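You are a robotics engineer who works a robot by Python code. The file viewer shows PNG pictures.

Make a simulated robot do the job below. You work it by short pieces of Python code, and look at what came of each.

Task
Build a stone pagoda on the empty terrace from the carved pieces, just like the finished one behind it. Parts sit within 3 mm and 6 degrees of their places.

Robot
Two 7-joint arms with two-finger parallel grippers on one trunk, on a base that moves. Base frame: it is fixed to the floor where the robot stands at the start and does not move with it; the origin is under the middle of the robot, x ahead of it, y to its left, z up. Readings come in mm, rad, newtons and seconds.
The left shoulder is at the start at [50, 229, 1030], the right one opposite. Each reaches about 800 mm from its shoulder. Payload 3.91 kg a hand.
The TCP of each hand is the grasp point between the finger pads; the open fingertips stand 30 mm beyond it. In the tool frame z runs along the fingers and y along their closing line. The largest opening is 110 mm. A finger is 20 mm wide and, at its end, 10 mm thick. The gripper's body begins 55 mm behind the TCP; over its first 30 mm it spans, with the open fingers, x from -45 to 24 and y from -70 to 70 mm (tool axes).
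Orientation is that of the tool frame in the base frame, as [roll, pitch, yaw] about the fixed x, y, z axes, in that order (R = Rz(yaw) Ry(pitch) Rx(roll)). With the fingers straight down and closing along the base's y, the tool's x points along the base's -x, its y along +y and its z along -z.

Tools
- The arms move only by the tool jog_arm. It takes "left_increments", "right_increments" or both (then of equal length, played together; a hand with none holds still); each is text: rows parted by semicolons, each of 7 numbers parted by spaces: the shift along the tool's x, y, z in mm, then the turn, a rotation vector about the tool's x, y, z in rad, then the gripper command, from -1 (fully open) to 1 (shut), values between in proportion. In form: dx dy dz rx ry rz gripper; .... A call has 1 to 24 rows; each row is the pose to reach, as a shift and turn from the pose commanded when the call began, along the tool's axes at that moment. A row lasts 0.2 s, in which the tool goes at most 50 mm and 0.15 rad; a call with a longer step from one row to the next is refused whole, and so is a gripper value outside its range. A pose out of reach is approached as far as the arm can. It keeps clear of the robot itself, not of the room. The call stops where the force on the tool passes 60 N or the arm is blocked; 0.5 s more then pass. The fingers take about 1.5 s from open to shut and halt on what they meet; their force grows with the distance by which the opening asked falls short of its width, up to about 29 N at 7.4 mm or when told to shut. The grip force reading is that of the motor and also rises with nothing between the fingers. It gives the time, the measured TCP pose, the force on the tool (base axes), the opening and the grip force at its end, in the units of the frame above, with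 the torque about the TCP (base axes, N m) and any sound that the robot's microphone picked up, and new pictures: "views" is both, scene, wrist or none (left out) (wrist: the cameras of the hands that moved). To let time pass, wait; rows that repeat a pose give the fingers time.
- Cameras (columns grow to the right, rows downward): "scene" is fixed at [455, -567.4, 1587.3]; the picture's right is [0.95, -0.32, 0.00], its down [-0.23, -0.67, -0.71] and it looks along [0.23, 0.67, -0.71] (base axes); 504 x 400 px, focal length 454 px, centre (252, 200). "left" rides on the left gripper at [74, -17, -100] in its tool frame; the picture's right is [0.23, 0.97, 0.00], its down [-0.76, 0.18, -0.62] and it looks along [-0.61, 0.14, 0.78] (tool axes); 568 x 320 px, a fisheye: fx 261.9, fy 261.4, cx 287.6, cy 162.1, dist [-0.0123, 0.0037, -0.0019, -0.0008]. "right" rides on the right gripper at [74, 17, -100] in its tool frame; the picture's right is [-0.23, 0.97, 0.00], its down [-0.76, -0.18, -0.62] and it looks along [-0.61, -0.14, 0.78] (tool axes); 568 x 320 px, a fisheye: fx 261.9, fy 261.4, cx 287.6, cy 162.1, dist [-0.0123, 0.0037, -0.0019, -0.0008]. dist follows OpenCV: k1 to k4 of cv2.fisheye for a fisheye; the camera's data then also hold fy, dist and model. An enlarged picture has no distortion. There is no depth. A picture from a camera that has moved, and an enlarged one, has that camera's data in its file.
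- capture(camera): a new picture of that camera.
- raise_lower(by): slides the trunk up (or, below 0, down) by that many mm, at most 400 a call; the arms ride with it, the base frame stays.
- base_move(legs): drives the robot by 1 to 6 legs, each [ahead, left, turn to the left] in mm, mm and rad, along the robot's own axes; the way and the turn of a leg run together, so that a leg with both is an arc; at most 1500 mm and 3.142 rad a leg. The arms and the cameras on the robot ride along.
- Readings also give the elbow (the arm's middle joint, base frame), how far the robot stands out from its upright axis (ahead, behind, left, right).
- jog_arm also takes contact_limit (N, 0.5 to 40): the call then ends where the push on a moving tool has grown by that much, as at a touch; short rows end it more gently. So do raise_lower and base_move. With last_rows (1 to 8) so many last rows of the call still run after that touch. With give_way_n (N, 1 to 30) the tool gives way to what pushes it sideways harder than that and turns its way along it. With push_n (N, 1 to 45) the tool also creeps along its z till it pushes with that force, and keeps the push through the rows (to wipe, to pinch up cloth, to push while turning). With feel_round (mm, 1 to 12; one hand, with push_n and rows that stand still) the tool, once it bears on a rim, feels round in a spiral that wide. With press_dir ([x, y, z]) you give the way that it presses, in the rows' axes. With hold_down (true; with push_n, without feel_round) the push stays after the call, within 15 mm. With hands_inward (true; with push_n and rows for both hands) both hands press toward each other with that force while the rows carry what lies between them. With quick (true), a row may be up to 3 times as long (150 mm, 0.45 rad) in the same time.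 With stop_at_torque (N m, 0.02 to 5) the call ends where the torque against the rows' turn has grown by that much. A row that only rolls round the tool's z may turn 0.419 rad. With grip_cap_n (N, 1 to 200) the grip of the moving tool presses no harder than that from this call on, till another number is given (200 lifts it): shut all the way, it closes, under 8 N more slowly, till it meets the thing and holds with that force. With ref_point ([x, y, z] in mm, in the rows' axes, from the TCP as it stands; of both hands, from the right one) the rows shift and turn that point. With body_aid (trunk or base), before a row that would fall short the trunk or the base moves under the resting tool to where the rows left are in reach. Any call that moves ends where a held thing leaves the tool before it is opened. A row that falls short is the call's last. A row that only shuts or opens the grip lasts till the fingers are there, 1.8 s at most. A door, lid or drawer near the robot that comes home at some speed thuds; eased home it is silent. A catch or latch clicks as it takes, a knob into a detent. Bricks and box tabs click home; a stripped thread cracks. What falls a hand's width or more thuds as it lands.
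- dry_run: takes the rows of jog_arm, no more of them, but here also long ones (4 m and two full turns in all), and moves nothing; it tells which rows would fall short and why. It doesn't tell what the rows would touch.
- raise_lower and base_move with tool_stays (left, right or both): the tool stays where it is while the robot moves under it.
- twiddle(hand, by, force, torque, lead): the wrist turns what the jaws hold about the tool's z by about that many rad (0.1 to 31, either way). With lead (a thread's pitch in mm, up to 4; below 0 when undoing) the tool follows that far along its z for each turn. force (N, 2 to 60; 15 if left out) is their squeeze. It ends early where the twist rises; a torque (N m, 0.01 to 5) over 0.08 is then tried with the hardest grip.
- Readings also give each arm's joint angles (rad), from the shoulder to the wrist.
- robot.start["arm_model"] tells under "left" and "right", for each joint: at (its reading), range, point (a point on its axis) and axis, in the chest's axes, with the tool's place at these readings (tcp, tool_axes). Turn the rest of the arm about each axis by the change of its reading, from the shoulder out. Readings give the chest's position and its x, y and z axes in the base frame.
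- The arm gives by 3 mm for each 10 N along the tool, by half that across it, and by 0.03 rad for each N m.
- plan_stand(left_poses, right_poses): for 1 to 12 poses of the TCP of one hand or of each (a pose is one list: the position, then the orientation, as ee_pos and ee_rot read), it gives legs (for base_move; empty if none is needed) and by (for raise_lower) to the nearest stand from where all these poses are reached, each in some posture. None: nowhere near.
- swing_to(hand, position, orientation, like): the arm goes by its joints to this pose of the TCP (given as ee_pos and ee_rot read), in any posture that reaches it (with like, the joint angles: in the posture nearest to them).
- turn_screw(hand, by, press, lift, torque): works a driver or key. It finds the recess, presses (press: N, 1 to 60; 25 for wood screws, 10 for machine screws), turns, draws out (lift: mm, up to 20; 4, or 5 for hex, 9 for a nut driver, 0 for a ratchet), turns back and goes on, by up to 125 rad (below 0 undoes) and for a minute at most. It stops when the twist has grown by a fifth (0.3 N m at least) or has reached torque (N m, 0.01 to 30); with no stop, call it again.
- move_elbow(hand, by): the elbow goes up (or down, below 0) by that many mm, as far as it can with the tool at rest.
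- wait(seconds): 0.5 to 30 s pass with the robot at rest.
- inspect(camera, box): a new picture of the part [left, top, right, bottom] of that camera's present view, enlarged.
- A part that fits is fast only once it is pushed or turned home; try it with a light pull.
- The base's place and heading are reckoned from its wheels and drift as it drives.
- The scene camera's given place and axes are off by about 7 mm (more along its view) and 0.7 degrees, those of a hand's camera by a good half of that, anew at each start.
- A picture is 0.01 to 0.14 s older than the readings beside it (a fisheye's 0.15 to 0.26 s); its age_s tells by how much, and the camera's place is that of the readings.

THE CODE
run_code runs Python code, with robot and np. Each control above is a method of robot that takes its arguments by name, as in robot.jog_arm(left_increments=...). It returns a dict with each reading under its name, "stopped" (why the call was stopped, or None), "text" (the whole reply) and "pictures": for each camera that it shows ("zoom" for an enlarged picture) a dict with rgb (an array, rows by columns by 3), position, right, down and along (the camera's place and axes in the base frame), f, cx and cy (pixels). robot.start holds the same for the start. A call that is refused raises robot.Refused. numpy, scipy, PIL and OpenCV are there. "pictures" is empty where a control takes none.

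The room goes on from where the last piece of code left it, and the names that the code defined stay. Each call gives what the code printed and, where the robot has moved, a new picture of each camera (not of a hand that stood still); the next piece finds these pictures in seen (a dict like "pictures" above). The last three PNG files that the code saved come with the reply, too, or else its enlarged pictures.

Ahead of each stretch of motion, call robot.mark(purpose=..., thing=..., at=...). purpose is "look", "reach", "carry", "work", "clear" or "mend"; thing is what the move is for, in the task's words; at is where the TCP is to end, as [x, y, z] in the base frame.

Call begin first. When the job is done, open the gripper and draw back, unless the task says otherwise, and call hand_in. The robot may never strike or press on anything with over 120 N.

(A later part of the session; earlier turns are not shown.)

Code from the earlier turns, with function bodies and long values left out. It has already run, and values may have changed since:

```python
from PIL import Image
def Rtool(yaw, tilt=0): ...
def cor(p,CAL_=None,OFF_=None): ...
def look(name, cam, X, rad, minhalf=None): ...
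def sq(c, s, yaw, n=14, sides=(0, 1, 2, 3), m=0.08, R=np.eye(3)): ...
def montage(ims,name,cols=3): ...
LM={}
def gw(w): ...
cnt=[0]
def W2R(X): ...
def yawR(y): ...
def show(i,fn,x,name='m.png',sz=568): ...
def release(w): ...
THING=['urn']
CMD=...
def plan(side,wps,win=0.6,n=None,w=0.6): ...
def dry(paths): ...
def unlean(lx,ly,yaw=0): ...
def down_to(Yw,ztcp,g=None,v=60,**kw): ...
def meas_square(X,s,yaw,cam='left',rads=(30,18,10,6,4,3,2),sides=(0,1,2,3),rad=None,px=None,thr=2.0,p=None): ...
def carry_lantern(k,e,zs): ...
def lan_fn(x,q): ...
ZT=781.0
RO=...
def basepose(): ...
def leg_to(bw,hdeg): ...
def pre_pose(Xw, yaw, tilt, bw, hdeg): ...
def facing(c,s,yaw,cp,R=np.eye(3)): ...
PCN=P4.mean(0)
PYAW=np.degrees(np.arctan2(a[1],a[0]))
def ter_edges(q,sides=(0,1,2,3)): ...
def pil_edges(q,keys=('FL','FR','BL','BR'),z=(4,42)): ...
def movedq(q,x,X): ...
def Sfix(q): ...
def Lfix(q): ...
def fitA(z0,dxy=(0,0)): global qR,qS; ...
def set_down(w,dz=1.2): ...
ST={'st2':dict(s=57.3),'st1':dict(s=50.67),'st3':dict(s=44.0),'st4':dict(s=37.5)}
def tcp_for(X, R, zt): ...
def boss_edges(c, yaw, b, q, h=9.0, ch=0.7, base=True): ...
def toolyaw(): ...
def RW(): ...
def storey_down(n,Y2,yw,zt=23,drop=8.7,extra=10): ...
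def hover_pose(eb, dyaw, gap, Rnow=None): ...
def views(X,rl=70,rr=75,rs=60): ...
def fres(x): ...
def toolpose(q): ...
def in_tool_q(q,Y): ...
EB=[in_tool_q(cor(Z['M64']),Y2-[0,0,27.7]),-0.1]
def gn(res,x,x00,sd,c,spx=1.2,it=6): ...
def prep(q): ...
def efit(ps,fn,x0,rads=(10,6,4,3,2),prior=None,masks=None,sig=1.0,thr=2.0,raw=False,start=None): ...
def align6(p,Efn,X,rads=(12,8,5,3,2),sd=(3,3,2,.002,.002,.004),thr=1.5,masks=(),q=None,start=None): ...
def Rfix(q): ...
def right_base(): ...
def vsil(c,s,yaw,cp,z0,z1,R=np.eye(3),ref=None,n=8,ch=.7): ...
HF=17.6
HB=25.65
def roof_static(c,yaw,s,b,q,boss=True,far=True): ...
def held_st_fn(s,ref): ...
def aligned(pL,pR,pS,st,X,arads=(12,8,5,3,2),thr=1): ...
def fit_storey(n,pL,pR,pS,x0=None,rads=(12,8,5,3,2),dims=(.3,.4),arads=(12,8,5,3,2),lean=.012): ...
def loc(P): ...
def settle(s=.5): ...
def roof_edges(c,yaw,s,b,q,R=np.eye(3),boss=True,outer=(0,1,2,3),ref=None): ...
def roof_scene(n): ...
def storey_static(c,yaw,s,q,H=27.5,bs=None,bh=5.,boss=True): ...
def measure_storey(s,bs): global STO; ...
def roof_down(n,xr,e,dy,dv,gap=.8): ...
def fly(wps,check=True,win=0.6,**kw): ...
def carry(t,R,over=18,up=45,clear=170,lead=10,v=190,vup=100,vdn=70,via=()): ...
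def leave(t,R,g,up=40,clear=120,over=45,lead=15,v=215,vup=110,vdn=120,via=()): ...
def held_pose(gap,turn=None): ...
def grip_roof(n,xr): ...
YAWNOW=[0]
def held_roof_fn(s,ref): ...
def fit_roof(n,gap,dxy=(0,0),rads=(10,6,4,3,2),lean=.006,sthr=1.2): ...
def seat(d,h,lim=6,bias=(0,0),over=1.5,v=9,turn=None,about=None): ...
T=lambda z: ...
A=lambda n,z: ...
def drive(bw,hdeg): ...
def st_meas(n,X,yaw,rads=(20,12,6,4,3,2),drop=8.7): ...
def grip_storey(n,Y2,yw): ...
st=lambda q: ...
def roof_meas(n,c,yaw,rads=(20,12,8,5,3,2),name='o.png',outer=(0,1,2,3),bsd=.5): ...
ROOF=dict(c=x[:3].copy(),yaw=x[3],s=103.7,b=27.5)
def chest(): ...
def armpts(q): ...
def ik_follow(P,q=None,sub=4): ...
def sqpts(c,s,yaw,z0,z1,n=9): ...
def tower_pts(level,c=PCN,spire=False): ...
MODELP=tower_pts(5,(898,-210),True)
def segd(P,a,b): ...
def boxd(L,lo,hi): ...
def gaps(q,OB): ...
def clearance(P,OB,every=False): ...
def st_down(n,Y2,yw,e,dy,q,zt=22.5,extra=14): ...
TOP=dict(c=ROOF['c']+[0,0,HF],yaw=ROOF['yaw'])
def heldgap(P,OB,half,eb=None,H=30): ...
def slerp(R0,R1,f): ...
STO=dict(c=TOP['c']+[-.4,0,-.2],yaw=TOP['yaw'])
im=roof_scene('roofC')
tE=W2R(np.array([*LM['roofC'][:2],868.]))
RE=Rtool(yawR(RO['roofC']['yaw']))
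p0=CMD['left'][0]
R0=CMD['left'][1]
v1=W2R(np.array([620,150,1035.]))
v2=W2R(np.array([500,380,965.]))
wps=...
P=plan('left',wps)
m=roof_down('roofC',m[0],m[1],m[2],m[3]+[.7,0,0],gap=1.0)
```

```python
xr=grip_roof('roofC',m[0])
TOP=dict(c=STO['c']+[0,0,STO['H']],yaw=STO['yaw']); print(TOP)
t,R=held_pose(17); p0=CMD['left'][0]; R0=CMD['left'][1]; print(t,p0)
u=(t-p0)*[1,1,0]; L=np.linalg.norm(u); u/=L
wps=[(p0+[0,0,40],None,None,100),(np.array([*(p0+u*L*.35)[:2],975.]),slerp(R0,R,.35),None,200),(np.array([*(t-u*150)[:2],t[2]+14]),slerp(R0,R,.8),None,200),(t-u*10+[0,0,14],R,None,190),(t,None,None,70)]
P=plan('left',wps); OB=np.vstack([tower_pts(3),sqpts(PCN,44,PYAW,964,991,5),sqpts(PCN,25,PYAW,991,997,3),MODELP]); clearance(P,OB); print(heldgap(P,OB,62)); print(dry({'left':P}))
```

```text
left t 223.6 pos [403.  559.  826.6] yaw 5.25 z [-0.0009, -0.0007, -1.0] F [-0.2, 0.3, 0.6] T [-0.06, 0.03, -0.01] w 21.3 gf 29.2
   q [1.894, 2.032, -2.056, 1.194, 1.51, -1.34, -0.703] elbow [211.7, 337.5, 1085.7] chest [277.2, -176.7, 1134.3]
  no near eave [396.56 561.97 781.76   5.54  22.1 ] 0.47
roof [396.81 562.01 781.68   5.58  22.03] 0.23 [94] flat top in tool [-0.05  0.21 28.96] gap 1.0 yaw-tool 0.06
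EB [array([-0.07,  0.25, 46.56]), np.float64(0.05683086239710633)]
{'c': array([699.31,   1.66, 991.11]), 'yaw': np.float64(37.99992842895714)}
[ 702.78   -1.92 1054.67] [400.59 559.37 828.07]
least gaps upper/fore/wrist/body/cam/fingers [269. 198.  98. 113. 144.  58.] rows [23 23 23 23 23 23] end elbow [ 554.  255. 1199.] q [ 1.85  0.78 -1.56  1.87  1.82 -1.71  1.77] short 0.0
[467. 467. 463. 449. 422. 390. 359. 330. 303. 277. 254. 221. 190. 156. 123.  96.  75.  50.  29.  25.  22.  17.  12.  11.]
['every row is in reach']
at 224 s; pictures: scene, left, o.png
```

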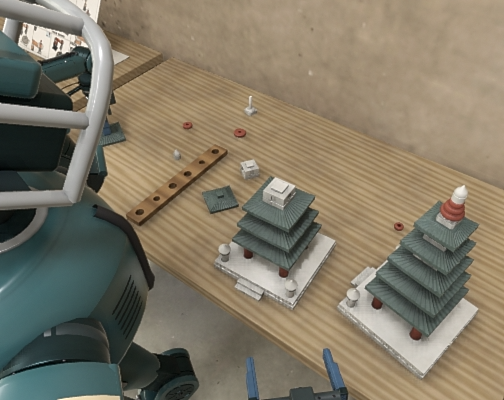

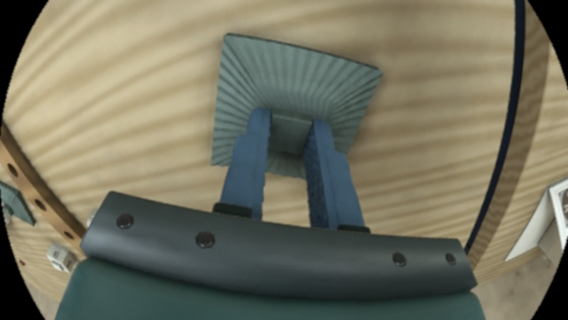

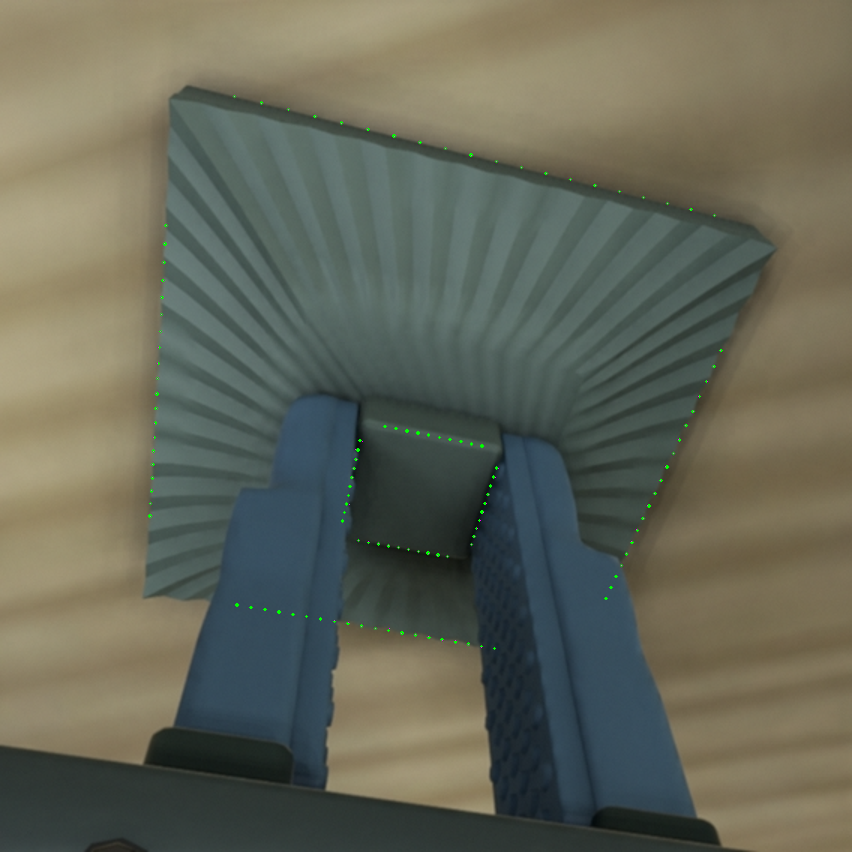

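```python
RO['roofC']['b']=21.5
robot.mark(purpose='carry',thing=THING[0],at=(t-[0,0,17]).tolist())
fly(wps)
d,dy,x=fit_roof('roofC',17)
```

```text
24 rows; every row is in reach
left t 229.2 pos [ 702.3   -2.5 1055.5] yaw 37.68 z [0.0004, 0.0011, -1.0] F [-0.3, 1.0, -2.6] T [-0.03, -0.01, 0.0] w 21.3 gf 28.8
   q [1.854, 0.773, -1.566, 1.866, 1.824, -1.703, 1.766] elbow [554.6, 253.3, 1202.8] chest [277.5, -176.8, 1134.5]
   err [-0.48 -0.58  0.83  1.08 -0.43 -4.89] F [-0.3, 1.0, -2.6]
  align6 right [ 0.02 -0.53 -0.07] [0.02 0.04 0.06] med 0.23 158 / 172
  align6 right [-0.21 -0.1  -0.05] [ 0. -0. -0.] med 0.26 72 / 72
  right alone [-0.79  0.83 17.89] -0.19 [0.18 0.04] 0.12
piece-seat [-1.15 -0.03 17.58] yaw -0.03 lean [ 0.11 -0.01] [87.71] 0.25 [82, 72]
  scene alone [-1.29 -0.03 17.58] 0.04 0.15 [72]
  align6 left [-0.41 -0.32 -0.  ] [ 0.    0.   -0.12] med 0.12 24 / 24
  hand camera: forward shift -0.52
at 230 s; pictures: scene, left, m.png
```

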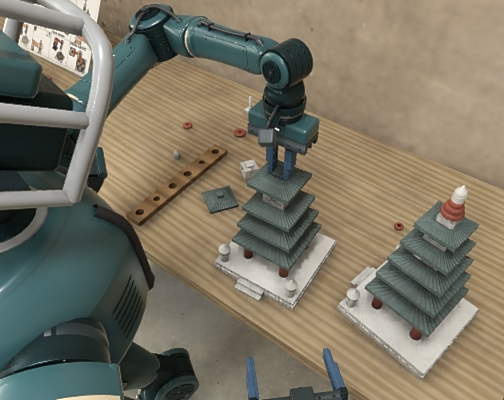

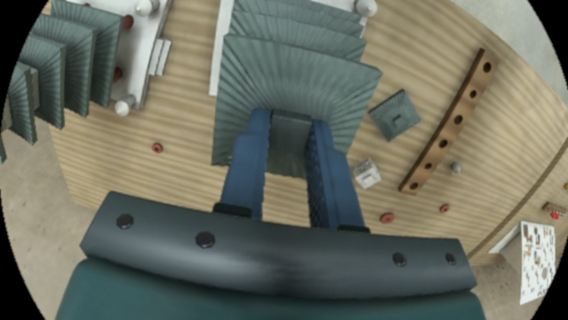

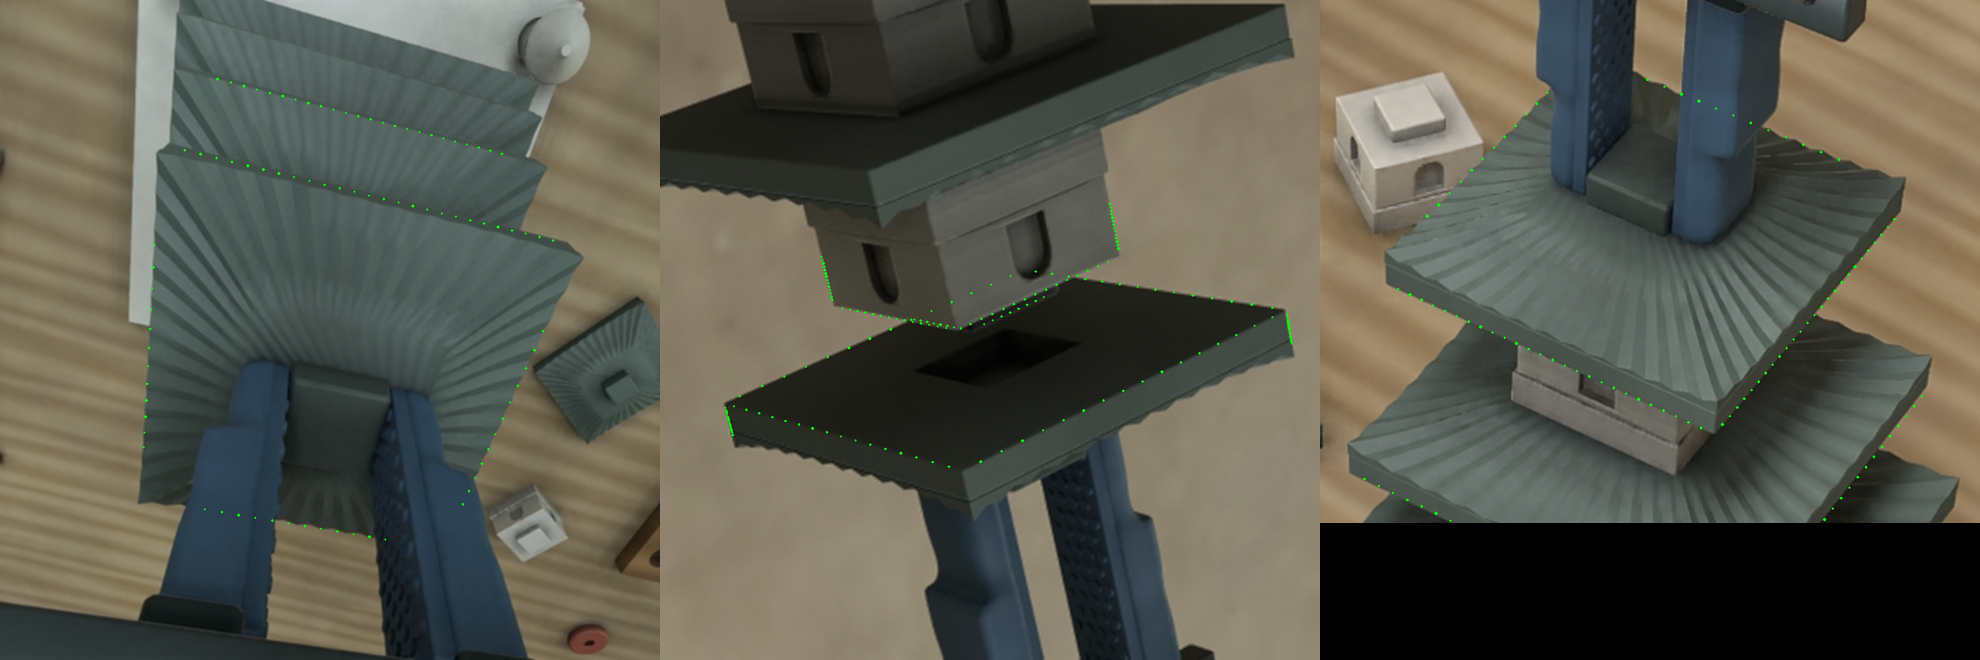

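```python
r=seat(d,6,lim=7,bias=(.5,.3),over=1.3)
d,dy,x=fit_roof('roofC',0.3)
```

```text
left t 232.7 pos [ 702.7   -2.2 1038.1] yaw 37.45 z [0.001, -0.0013, -1.0] F [-0.2, -0.6, -2.9] T [0.01, 0.01, 0.0] w 21.3 gf 28.9
   q [1.82, 0.782, -1.578, 1.881, 1.791, -1.674, 1.766] elbow [555.3, 259.0, 1193.4] chest [277.4, -176.7, 1134.5]
STOPPED stopped in row 11 (left hand): the force on the tool changed by as much as was asked; the commanded pose now lies on the row's line, as far along as the tool got
    ["stopped in row 11 (left hand): the force on the tool changed by as much as was asked; the commanded pose now lies on the row's line, as far along as the tool got"]
   err [ 0.    0.    0.   -1.26 -0.97 -8.89] F [-0.2, -0.6, -2.9]
   moved [  0.6   0.1 -17.4] asked [  1.65   0.33 -18.88]
  align6 right [ 0.   -0.58 -0.12] [0.01 0.05 0.07] med 0.24 160 / 172
  align6 right [-0.08  0.18 -0.  ] [0. 0. 0.] med 0.22 28 / 28
  right alone [0.27 0.84 0.52] -0.09 [0.16 0.09] 0.12
piece-seat [0.12 0.5  0.43] yaw 0.05 lean [0.1  0.06] [87.74] 0.22 [77, 69]
  scene alone [-0.01  0.48  0.43] 0.09 0.19 [69]
  align6 left [-0.33 -0.26 -0.  ] [ 0.   0.  -0.2] med 0.11 24 / 24
  hand camera: forward shift -0.42
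at 233 s; pictures: scene, left, m.png
```

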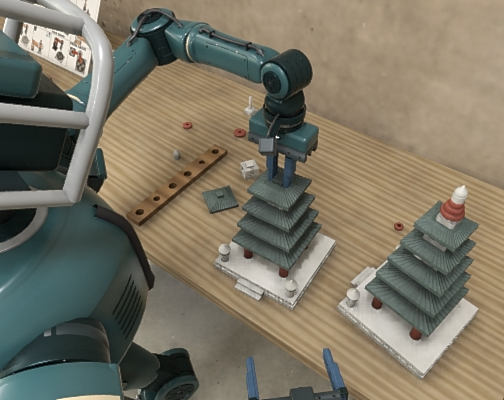

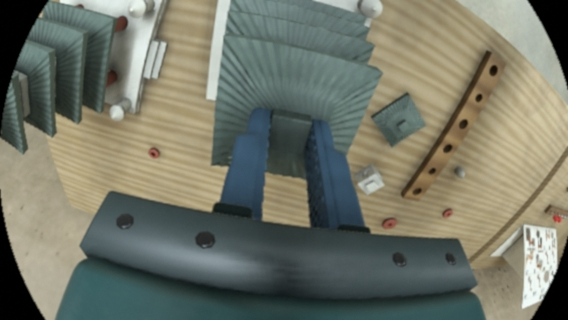

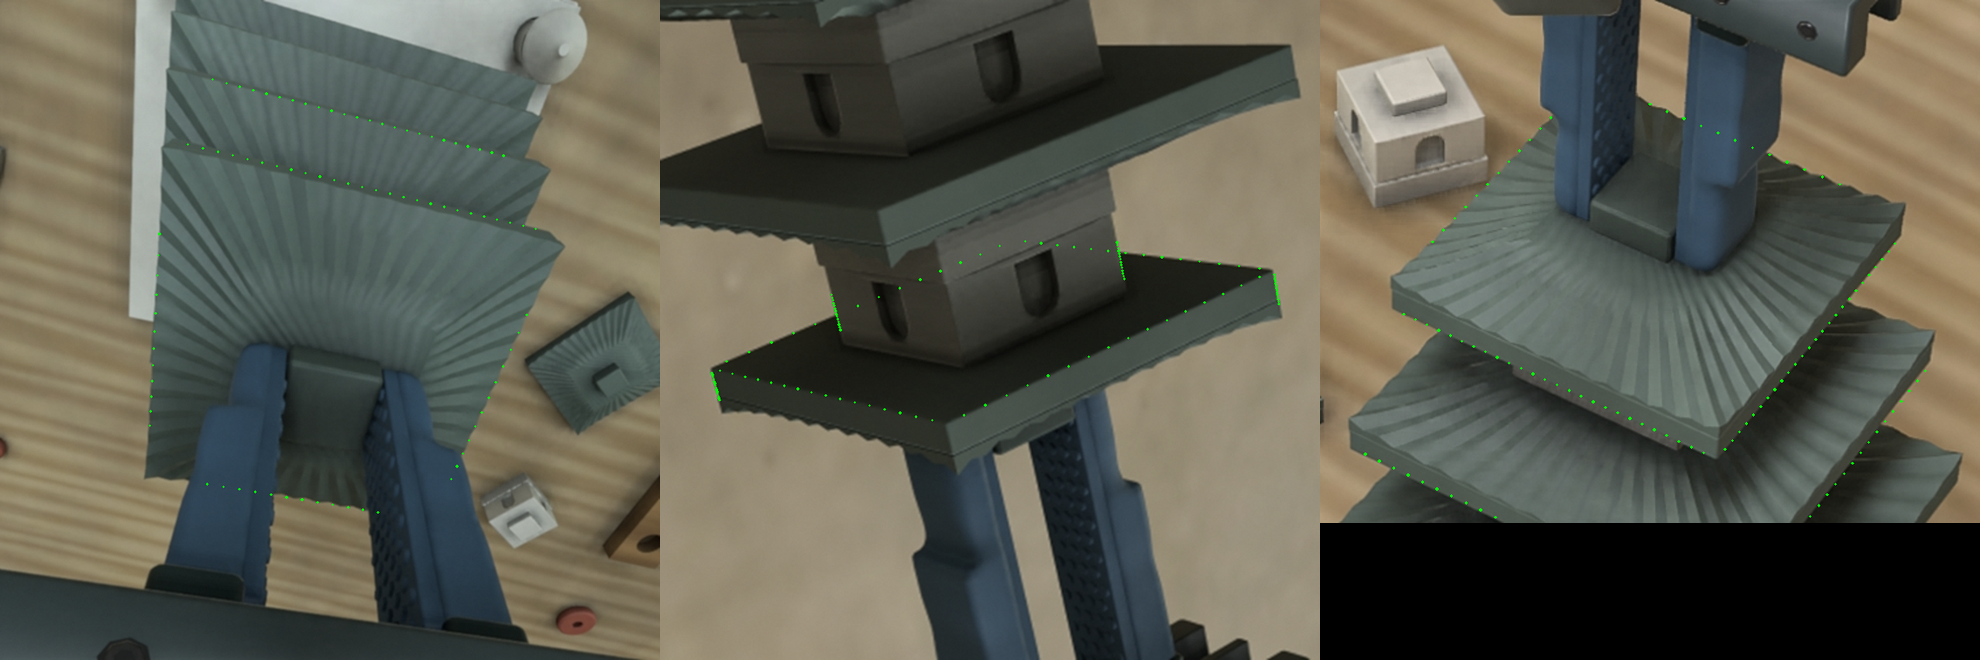

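```python
ROOFE=ROOF; ROOF=dict(c=x[:3].copy(),yaw=x[3],s=87.7,b=21.5); ROOF['c'][2]=991.4
set_down(37,.6)
THING[0]='fourth storey'
tE=W2R(np.array([*LM['st4'][:2],868.])); RE=Rtool(yawR(1.4)); p0=CMD['left'][0]; R0=CMD['left'][1]
robot.mark(purpose='reach',thing=THING[0],at=(tE-[0,0,45]).tolist())
wps=[(p0+[0,0,26],None,None,100),(p0+[12,110,28],slerp(R0,RE,.4),gw(62),200),(tE+[-5,-40,95],RE,gw(62),200),(tE+[0,-2,20],RE,None,150),(tE,None,None,100)]
OB=np.vstack([tower_pts(4),MODELP]); P=plan('left',wps); clearance(P,OB); print([(p-p0).round(1).tolist() for p,_,_ in P[:5]]); print(heldgap(P,OB,50,eb=np.array([0,0,30.])))
r=fly(wps)
m=st_meas('st4',LM['st4'],1.4,rads=(30,18,10,6,4,3,2))
```

```text
left t 234.0 pos [ 702.9   -2.3 1037.7] yaw 37.62 z [0.0022, -0.0028, -1.0] F [0.9, -0.4, 2.0] T [0.02, 0.03, 0.0] w 36.6 gf 0.0
   q [1.819, 0.782, -1.58, 1.881, 1.789, -1.674, 1.766] elbow [554.5, 257.8, 1192.4] chest [277.2, -176.8, 1134.6]
   err [ 0.2  -0.1   0.2  -2.84 -2.2  -5.89] F [0.9, -0.4, 2.0]
least gaps upper/fore/wrist/body/cam/fingers [248. 164.  62.  77. 109.  22.] rows [0 0 0 0 0 0] end elbow [ 450.  337. 1123.] q [ 1.5   1.23 -1.72  1.5   1.56 -1.35  0.3 ] short 0.0
[[0.0, -0.0, 2.2], [0.2, 1.5, 10.1], [1.4, 13.1, 20.0], [4.3, 39.1, 26.0], [8.2, 74.7, 26.3]]
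[  0.   0.  10.  16.  16.  25.  30.  56.  76.  95. 111. 112. 102.  97.  95.  95.]
16 rows; every row is in reach
left t 237.5 pos [741.  274.9 868.3] yaw 0.95 z [0.002, -0.0016, -1.0] F [-0.2, -0.4, -1.1] T [0.01, -0.01, -0.02] w 61.7 gf 0.1
   q [1.445, 1.215, -1.658, 1.485, 1.545, -1.36, 0.293] elbow [451.4, 333.5, 1118.3] chest [276.3, -175.6, 1138.0]
   err [ 4.18 -1.08  0.3  -1.56 -2.03 -3.73] F [-0.2, -0.4, -1.1]
square at [734.24 279.8  808.74] d [1.93 0.3 ] size 37.84 yaw 1.38 by size [733.59 279.62 810.15] 0.29 [63]
grip point in tool [ 2.49  0.85 67.09] yaw-tool 0.18
at 238 s; pictures: scene, left, o.png
```

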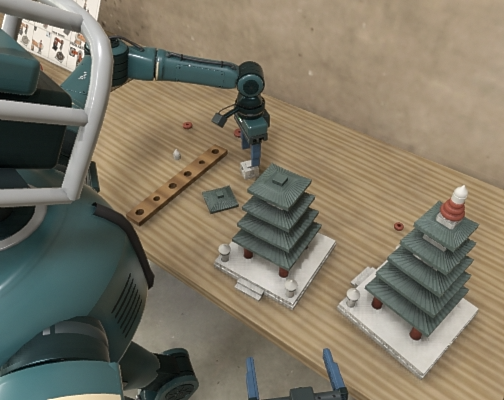

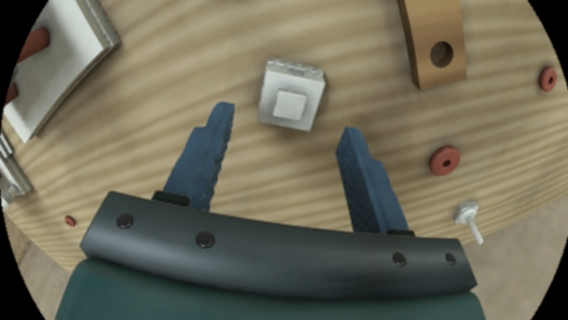

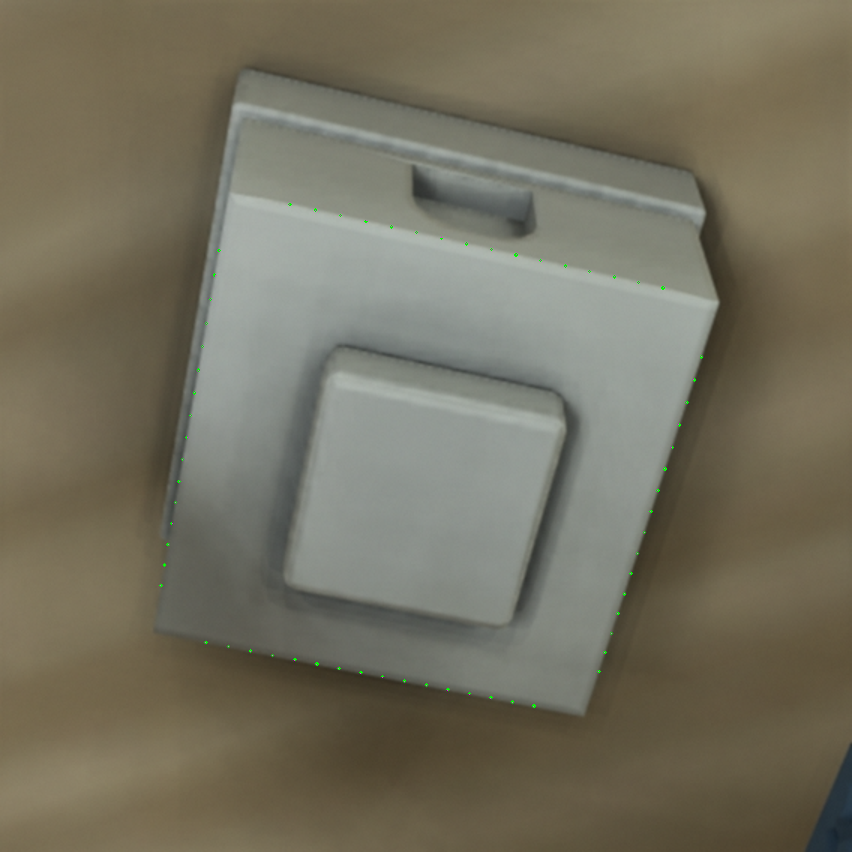

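```python
SPI=np.array([823,539,781.])
pl=look('spire_L','left',SPI+[0,0,28],40); ps=look('spire_S','scene',SPI+[0,0,28],42); pc=look('cap_S','scene',[565,404,795],28)
montage([Image.fromarray(p['rgb']).resize((660,660*p['rgb'].shape[0]//p['rgb'].shape[1]),Image.LANCZOS) for p in(pl,ps,pc)],'r.png')
ST['st4']['s']=37.6
e=m[2]+[-.9,0,0]
m=st_down('st4',m[0],m[1],e,m[3],m[4],zt=22.5)
```

```text
err [ 2.73 -2.14 -0.91 -3.59 -0.07 -3.72] F [-0.1, 0.3, 0.0]
   moved [ -3.   -0.1 -46.2] asked [ -1.54   0.77 -44.59]
square at [733.15 279.94 810.15] d [-0.44  0.33] size 37.78 yaw 1.26 by size [732.8  279.86 810.68] 0.18 [57]
grip point in tool [ 0.53 -0.67 22.77] yaw-tool 0.13
at 240 s; pictures: scene, left, r.png, o.png
```

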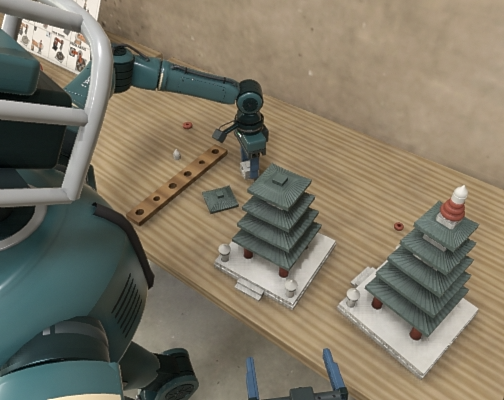

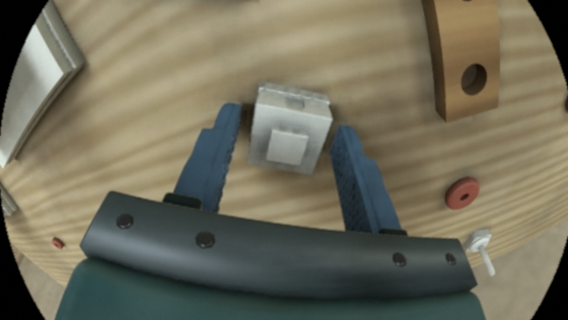

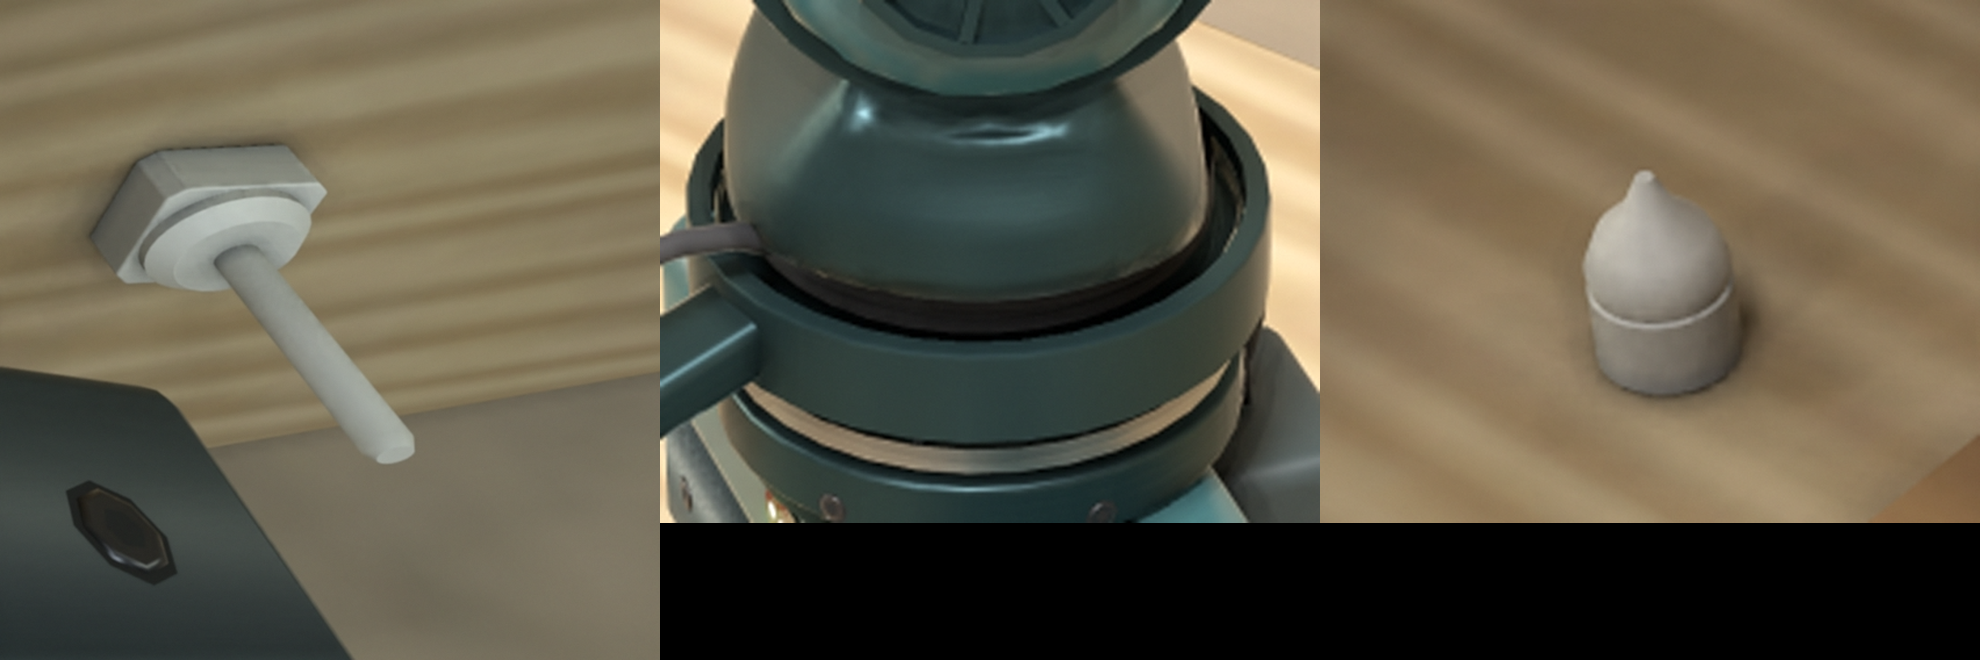

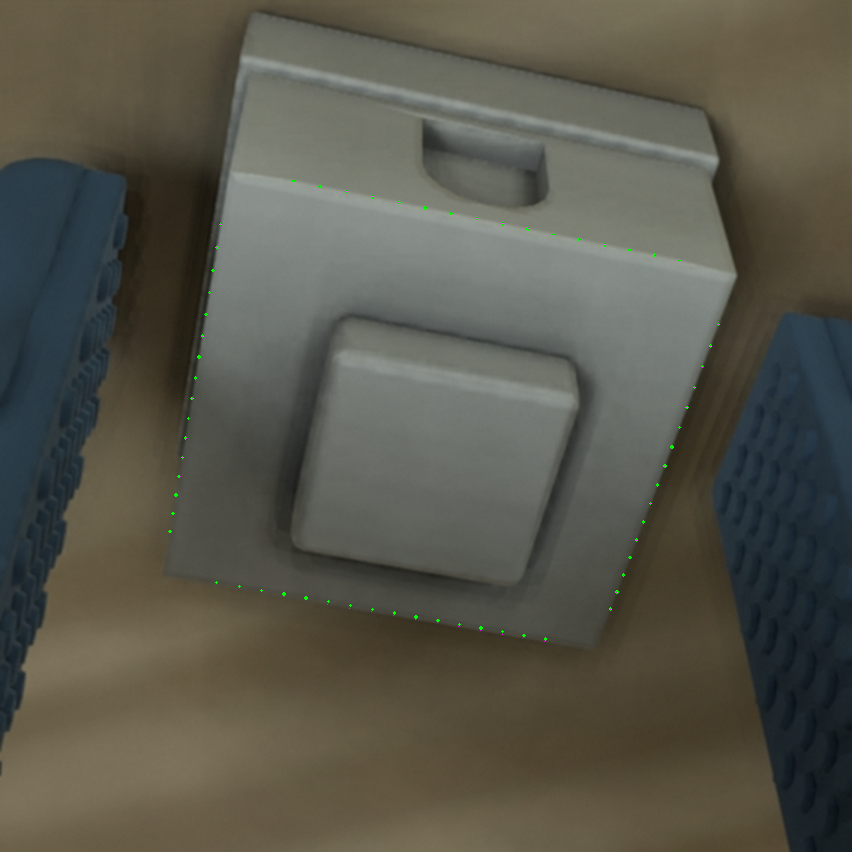

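```python
Y2,yw=grip_storey('st4',m[0],m[1])
def measure_roof(dz=.3):
    global ROOF
    s=ROOF['s']; cnt[0]+=1; X=ROOF['c']+[0,0,8]; pR=look('R%d'%cnt[0],'right',X,s*.78); pS=look('S%d'%cnt[0],'scene',X,s*.7); qB=right_base(); qR=movedq(cor(pR),qB['x6'],qB['X6']); qS=cor(pS)
    x0=[*ROOF['c'],ROOF['yaw'],0,0,s]; f0=held_roof_fn(s,x0)
    fn=lambda x,q: f0(x,q) if q['cam']=='right' else np.vstack([f0(x,q),sq(x[:3]+[0,0,HB-.35],ROOF['b']-.7,x[3],8,m=.15)])
    x,i=efit([qR,qS],fn,x0,rads=(8,5,3,2),prior=[2,2,dz,.7,.003,.003,.2],raw=True,thr=1.2); show(i,fn,x,sz=700)
    print('roof',x[:3]-[PCN[0],PCN[1],0],'yaw %.2f'%(x[3]-PYAW),'lean',np.degrees(x[4:6]),x[6],i['med'],i['n']); ROOF=dict(c=x[:3].copy(),yaw=x[3],s=x[6],b=ROOF['b']); return x
measure_roof()
TOP=dict(c=ROOF['c']+[0,0,HF],yaw=ROOF['yaw'])
t,R=held_pose(19); p0=CMD['left'][0]; R0=CMD['left'][1]; print(t,p0)
u=(t-p0)*[1,1,0]; L=np.linalg.norm(u); u/=L
wps=[(p0+[0,0,45],None,None,110),(np.array([*(p0+u*70)[:2],1000.]),slerp(R0,R,.4),None,200),(np.array([*(t-u*125)[:2],t[2]+14]),slerp(R0,R,.7),None,200),(t-u*10+[0,0,14],R,None,190),(t,None,None,70)]
P=plan('left',wps); clearance(P,OB); print(heldgap(P,OB,28)); print(dry({'left':P}))
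```

```text
left t 241.5 pos [738.  274.6 822.9] yaw 0.95 z [0.0021, -0.0036, -1.0] F [-0.2, -0.4, 0.0] T [0.01, 0.05, 0.03] w 37.4 gf 28.6
   q [1.351, 1.187, -1.674, 1.44, 1.531, -1.255, 0.283] elbow [460.7, 332.4, 1108.5] chest [276.3, -175.6, 1138.0]
square at [732.87 280.22 810.68] d [0.07 0.36] size 37.82 yaw 1.02 by size [732.44 280.11 811.34] 0.17 [48]
grip point in tool [ 0.92 -0.37 22.22] yaw-tool -0.12
EB [array([ 0.96, -0.3 , 40.92]), np.float64(-0.11656857531290399)]
  align6 right [-0.01 -0.54 -0.12] [0.02 0.04 0.06] med 0.25 161 / 172
roof [ -1.18   0.2  991.58] yaw -0.13 lean [0.06 0.09] 87.7409768603172 0.33 [78, 108]
[ 703.3    -0.23 1069.1 ] [735.27 276.74 823.41]
least gaps upper/fore/wrist/body/cam/fingers [248. 170.  92.  87. 121.  51.] rows [15  0 15  6  6 15] end elbow [ 557.  254. 1195.] q [ 1.8   0.77 -1.47  1.85  1.81 -1.77  1.78] short 0.0
[110. 110. 109. 108. 112. 119. 106.  89.  70.  48.  39.  26.  22.  17.  12.  11.]
['every row is in reach']
at 242 s; pictures: scene, left, o.png, m.png
```

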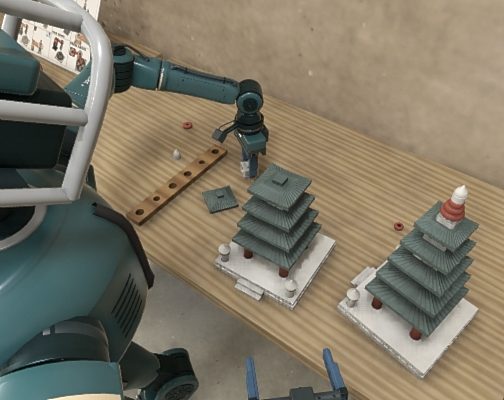

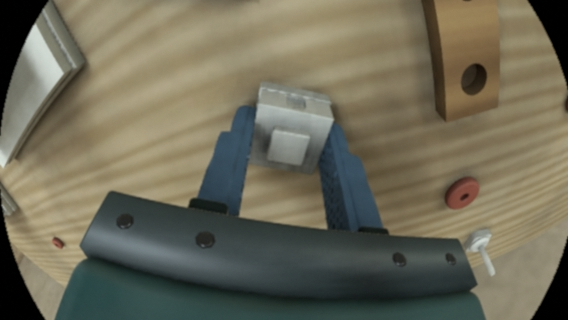

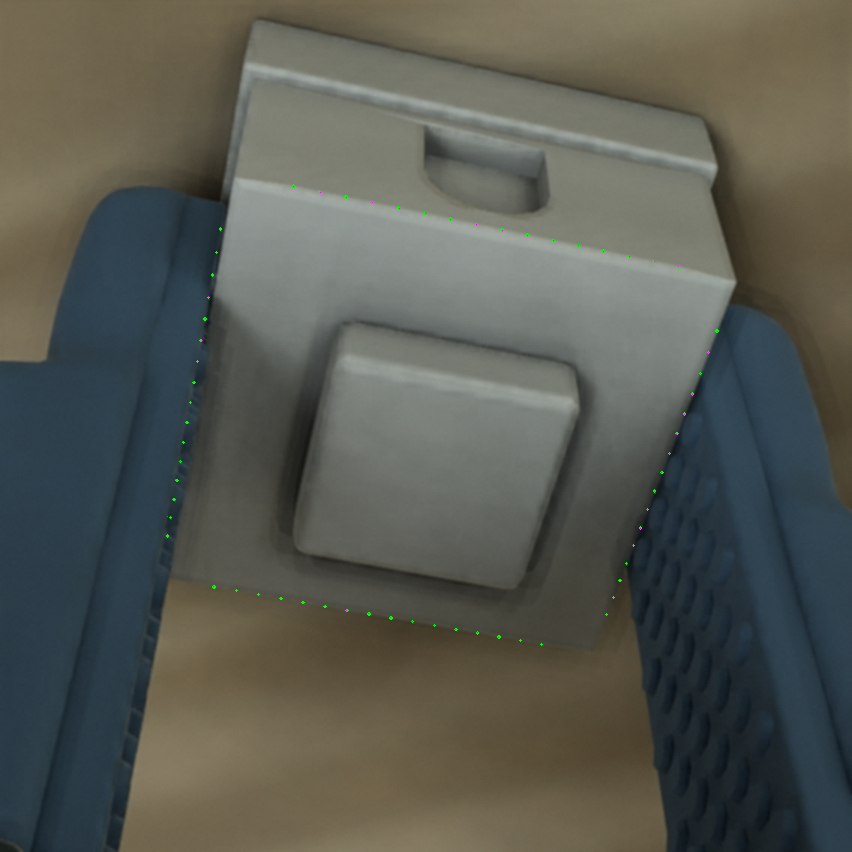

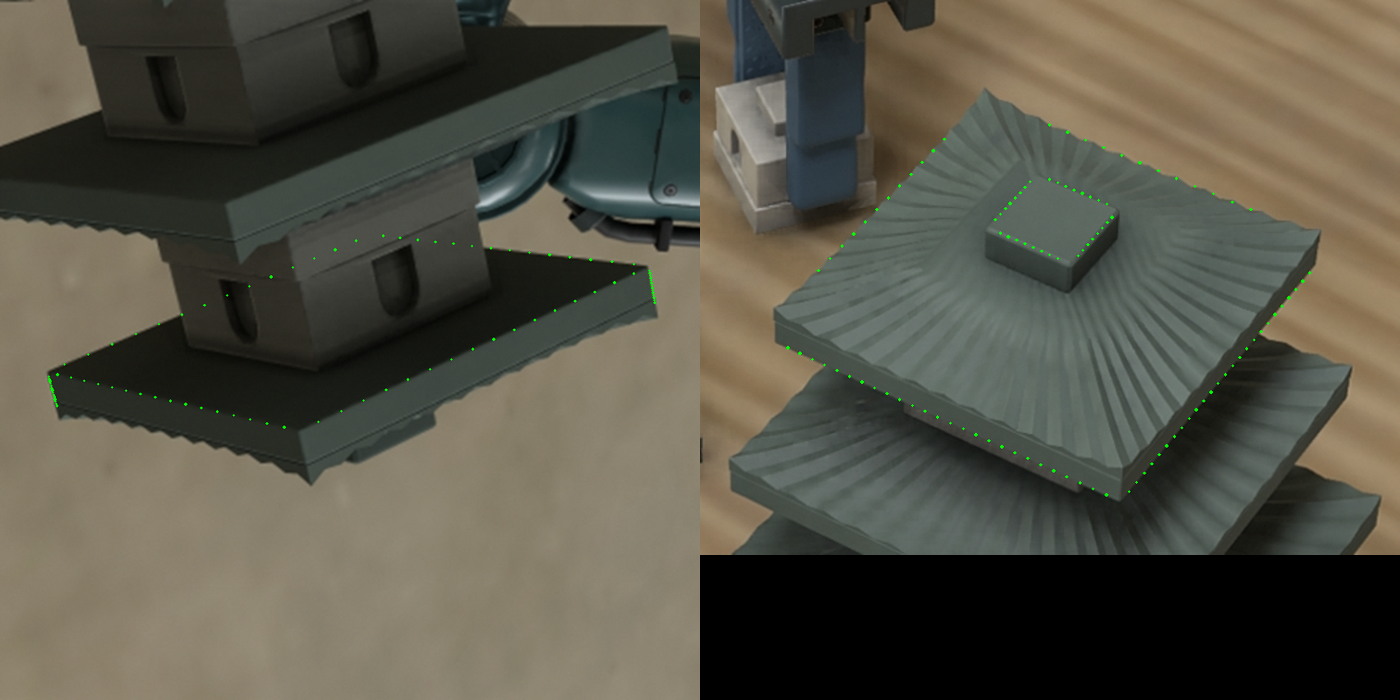

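```python
EB[:]=[np.array([.5,0,41.4]),.1]; YAWNOW[0]=1.25
t,R=held_pose(19)
wps=[(p0+[0,0,45],None,None,110),(np.array([*(p0+u*70)[:2],1000.]),slerp(R0,R,.4),None,200),(np.array([*(t-u*125)[:2],t[2]+14]),slerp(R0,R,.7),None,200),(t-u*10+[0,0,14],R,None,190),(t,None,None,70)]
robot.mark(purpose='carry',thing=THING[0],at=(t-[0,0,19]).tolist())
fly(wps)
pL,pR,pS=views(TOP['c']+[0,0,15],62,56,56)
d,dy,x=fit_storey('st4',pL,pR,pS)
```

```text
16 rows; every row is in reach
left t 245.5 pos [ 704.3   -1.9 1070.3] yaw 37.28 z [0.0, 0.0033, -1.0] F [0.6, -0.5, 0.2] T [0.01, 0.0, 0.02] w 37.4 gf 28.3
   q [1.873, 0.764, -1.545, 1.836, 1.847, -1.74, 1.751] elbow [556.0, 251.9, 1208.0] chest [276.3, -176.8, 1134.4]
   err [  1.18  -1.15   0.72   3.27  -0.   -11.14] F [0.6, -0.5, 0.2]
  align6 right [ 0.04 -0.55 -0.01] [0.02 0.04 0.07] med 0.23 161 / 172
  align6 right [-0.05 -0.35 -0.14] [-0. -0.  0.] med 0.27 54 / 64
  align6 left [-2.78  1.54 -4.77] [-0.   -0.    0.22] med 0.36 46 / 52
by hand camera alone [-0.77  1.2  15.14] -0.27
piece-seat [-0.74 -0.37 17.81] yaw -0.59 lean [-1.14  0.2 ] [39.46 27.12] 0.45 [64, 42, 28]
   left [-0.76 -0.33 17.81] -0.77 0.22 [59]
   right [ 2.3   6.54 20.67] 0.83 0.51 [61]
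   scene [ 0.08  0.12 17.81] -0.71 0.42 [31]
at 246 s; pictures: scene, left, m.png
```

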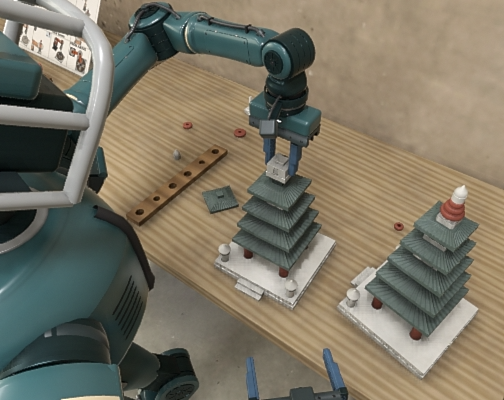

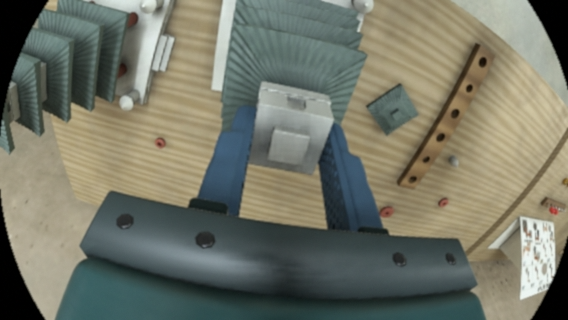

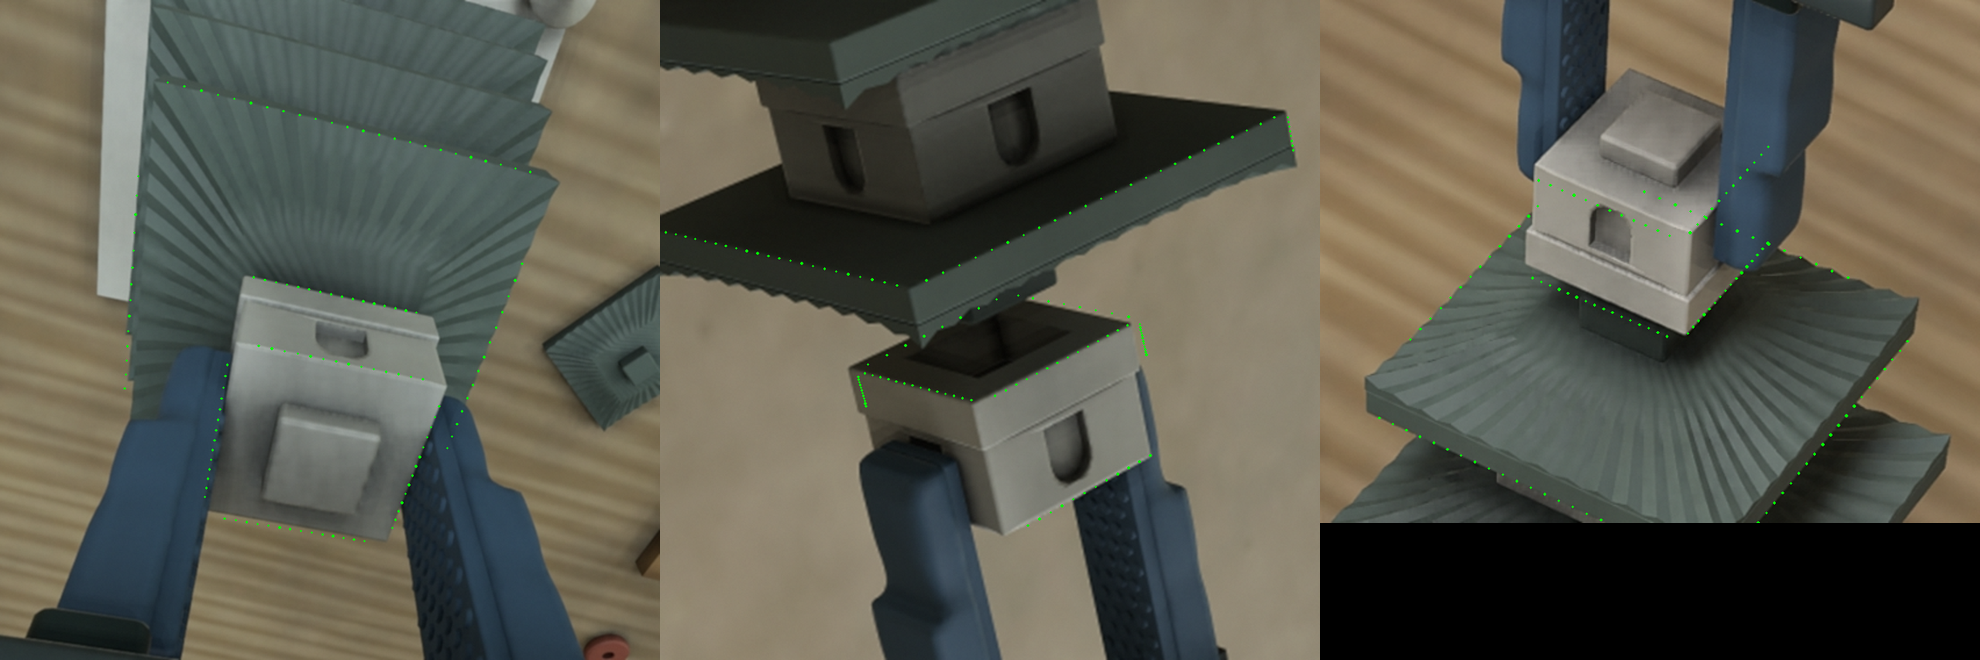

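```python
def fit_storey(n,pL,pR,pS,gap,dxy=(0,0),dims=(.2,.3),lean=.008):
    st=lambda q: roof_static(ROOF['c'],ROOF['yaw'],ROOF['s'],ROOF['b'],q)
    qB=right_base(); qR=align6(pR,st,TOP['c'],rads=(5,3,2),sd=(.5,.5,.4,2e-4,2e-4,2e-4),thr=1,q=movedq(cor(pR),qB['x6'],qB['X6'])); qS=cor(pS); qS['E0']=st(qS)
    x0=np.array([*(TOP['c']+[*dxy,gap]),TOP['yaw'],0,0,ST[n]['s']+1.8,27.5]); fn=held_st_fn(ST[n]['s'],x0); pr=[8,8,8,2,lean,lean,*dims]
    y,ii=efit([qR],fn,x0,rads=(20,12,8,5,3,2),prior=[3,3,3,1,lean,lean,*dims],raw=True,thr=1.5); print('  right alone',y[:3]-TOP['c'],'%.2f'%(y[3]-TOP['yaw']),np.degrees(y[4:6]),ii['med'],ii['n'])
    x,i=efit([qR,qS],fn,x0,start=y,rads=(10,6,4,3,2),prior=pr,raw=True,thr=1.5)
    d=x[:3]-TOP['c']; dy=x[3]-TOP['yaw']; print('piece-seat',d,'yaw %.2f'%dy,'lean',np.degrees(x[4:6]),x[6:],i['med'],i['n'])
    y,ii=efit([qS],fn,x,rads=(4,3,2),prior=[3,3,.001,1,1e-4,1e-4,1e-3,1e-3],raw=True,thr=1.5); print('  scene alone',y[:3]-TOP['c'],'%.2f'%(y[3]-TOP['yaw']),ii['med'],ii['n'])
    q=cor(pL); tp,R=toolpose(q); ty=np.degrees(np.arctan2(-R[0,1],R[1,1])); cb=tp+R@EB[0]
    q=movedq(q,np.r_[x[:3]-cb,0,0,np.radians((x[3]-ty-EB[1]+45)%90-45)],cb)
    qL=align6(pL,st,cb,rads=(5,3,2),sd=(2,2,.3,1e-4,1e-4,.01),thr=1,q=q); print('  hand camera',d+qL['x6'][:3])
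    i['qs']=[qL,qR,qS]; show(i,fn,x,sz=660); return d,dy,x
d,dy,x=fit_storey('st4',pL,pR,pS,19.5,(1,0))
```

```text
align6 right [ 0.03 -0.58 -0.01] [0.01 0.03 0.07] med 0.22 160 / 172
  align6 right [-0.01 -0.24 -0.11] [-0. -0.  0.] med 0.28 54 / 64
  right alone [ 0.3  -1.71 17.26] -0.61 [ 0.43 -0.24] 0.16 [76]
piece-seat [ 1.01  0.68 18.18] yaw -0.78 lean [ 0.29 -0.17] [39.61 26.97] 0.34 [76, 46]
  scene alone [ 0.82  0.86 18.18] -0.46 0.2 [45]
  align6 left [-0.29 -0.25  0.38] [0.   0.   0.62] med 0.33 44 / 52
  hand camera [ 0.71  0.43 18.56]
at 246 s; pictures: m.png
```

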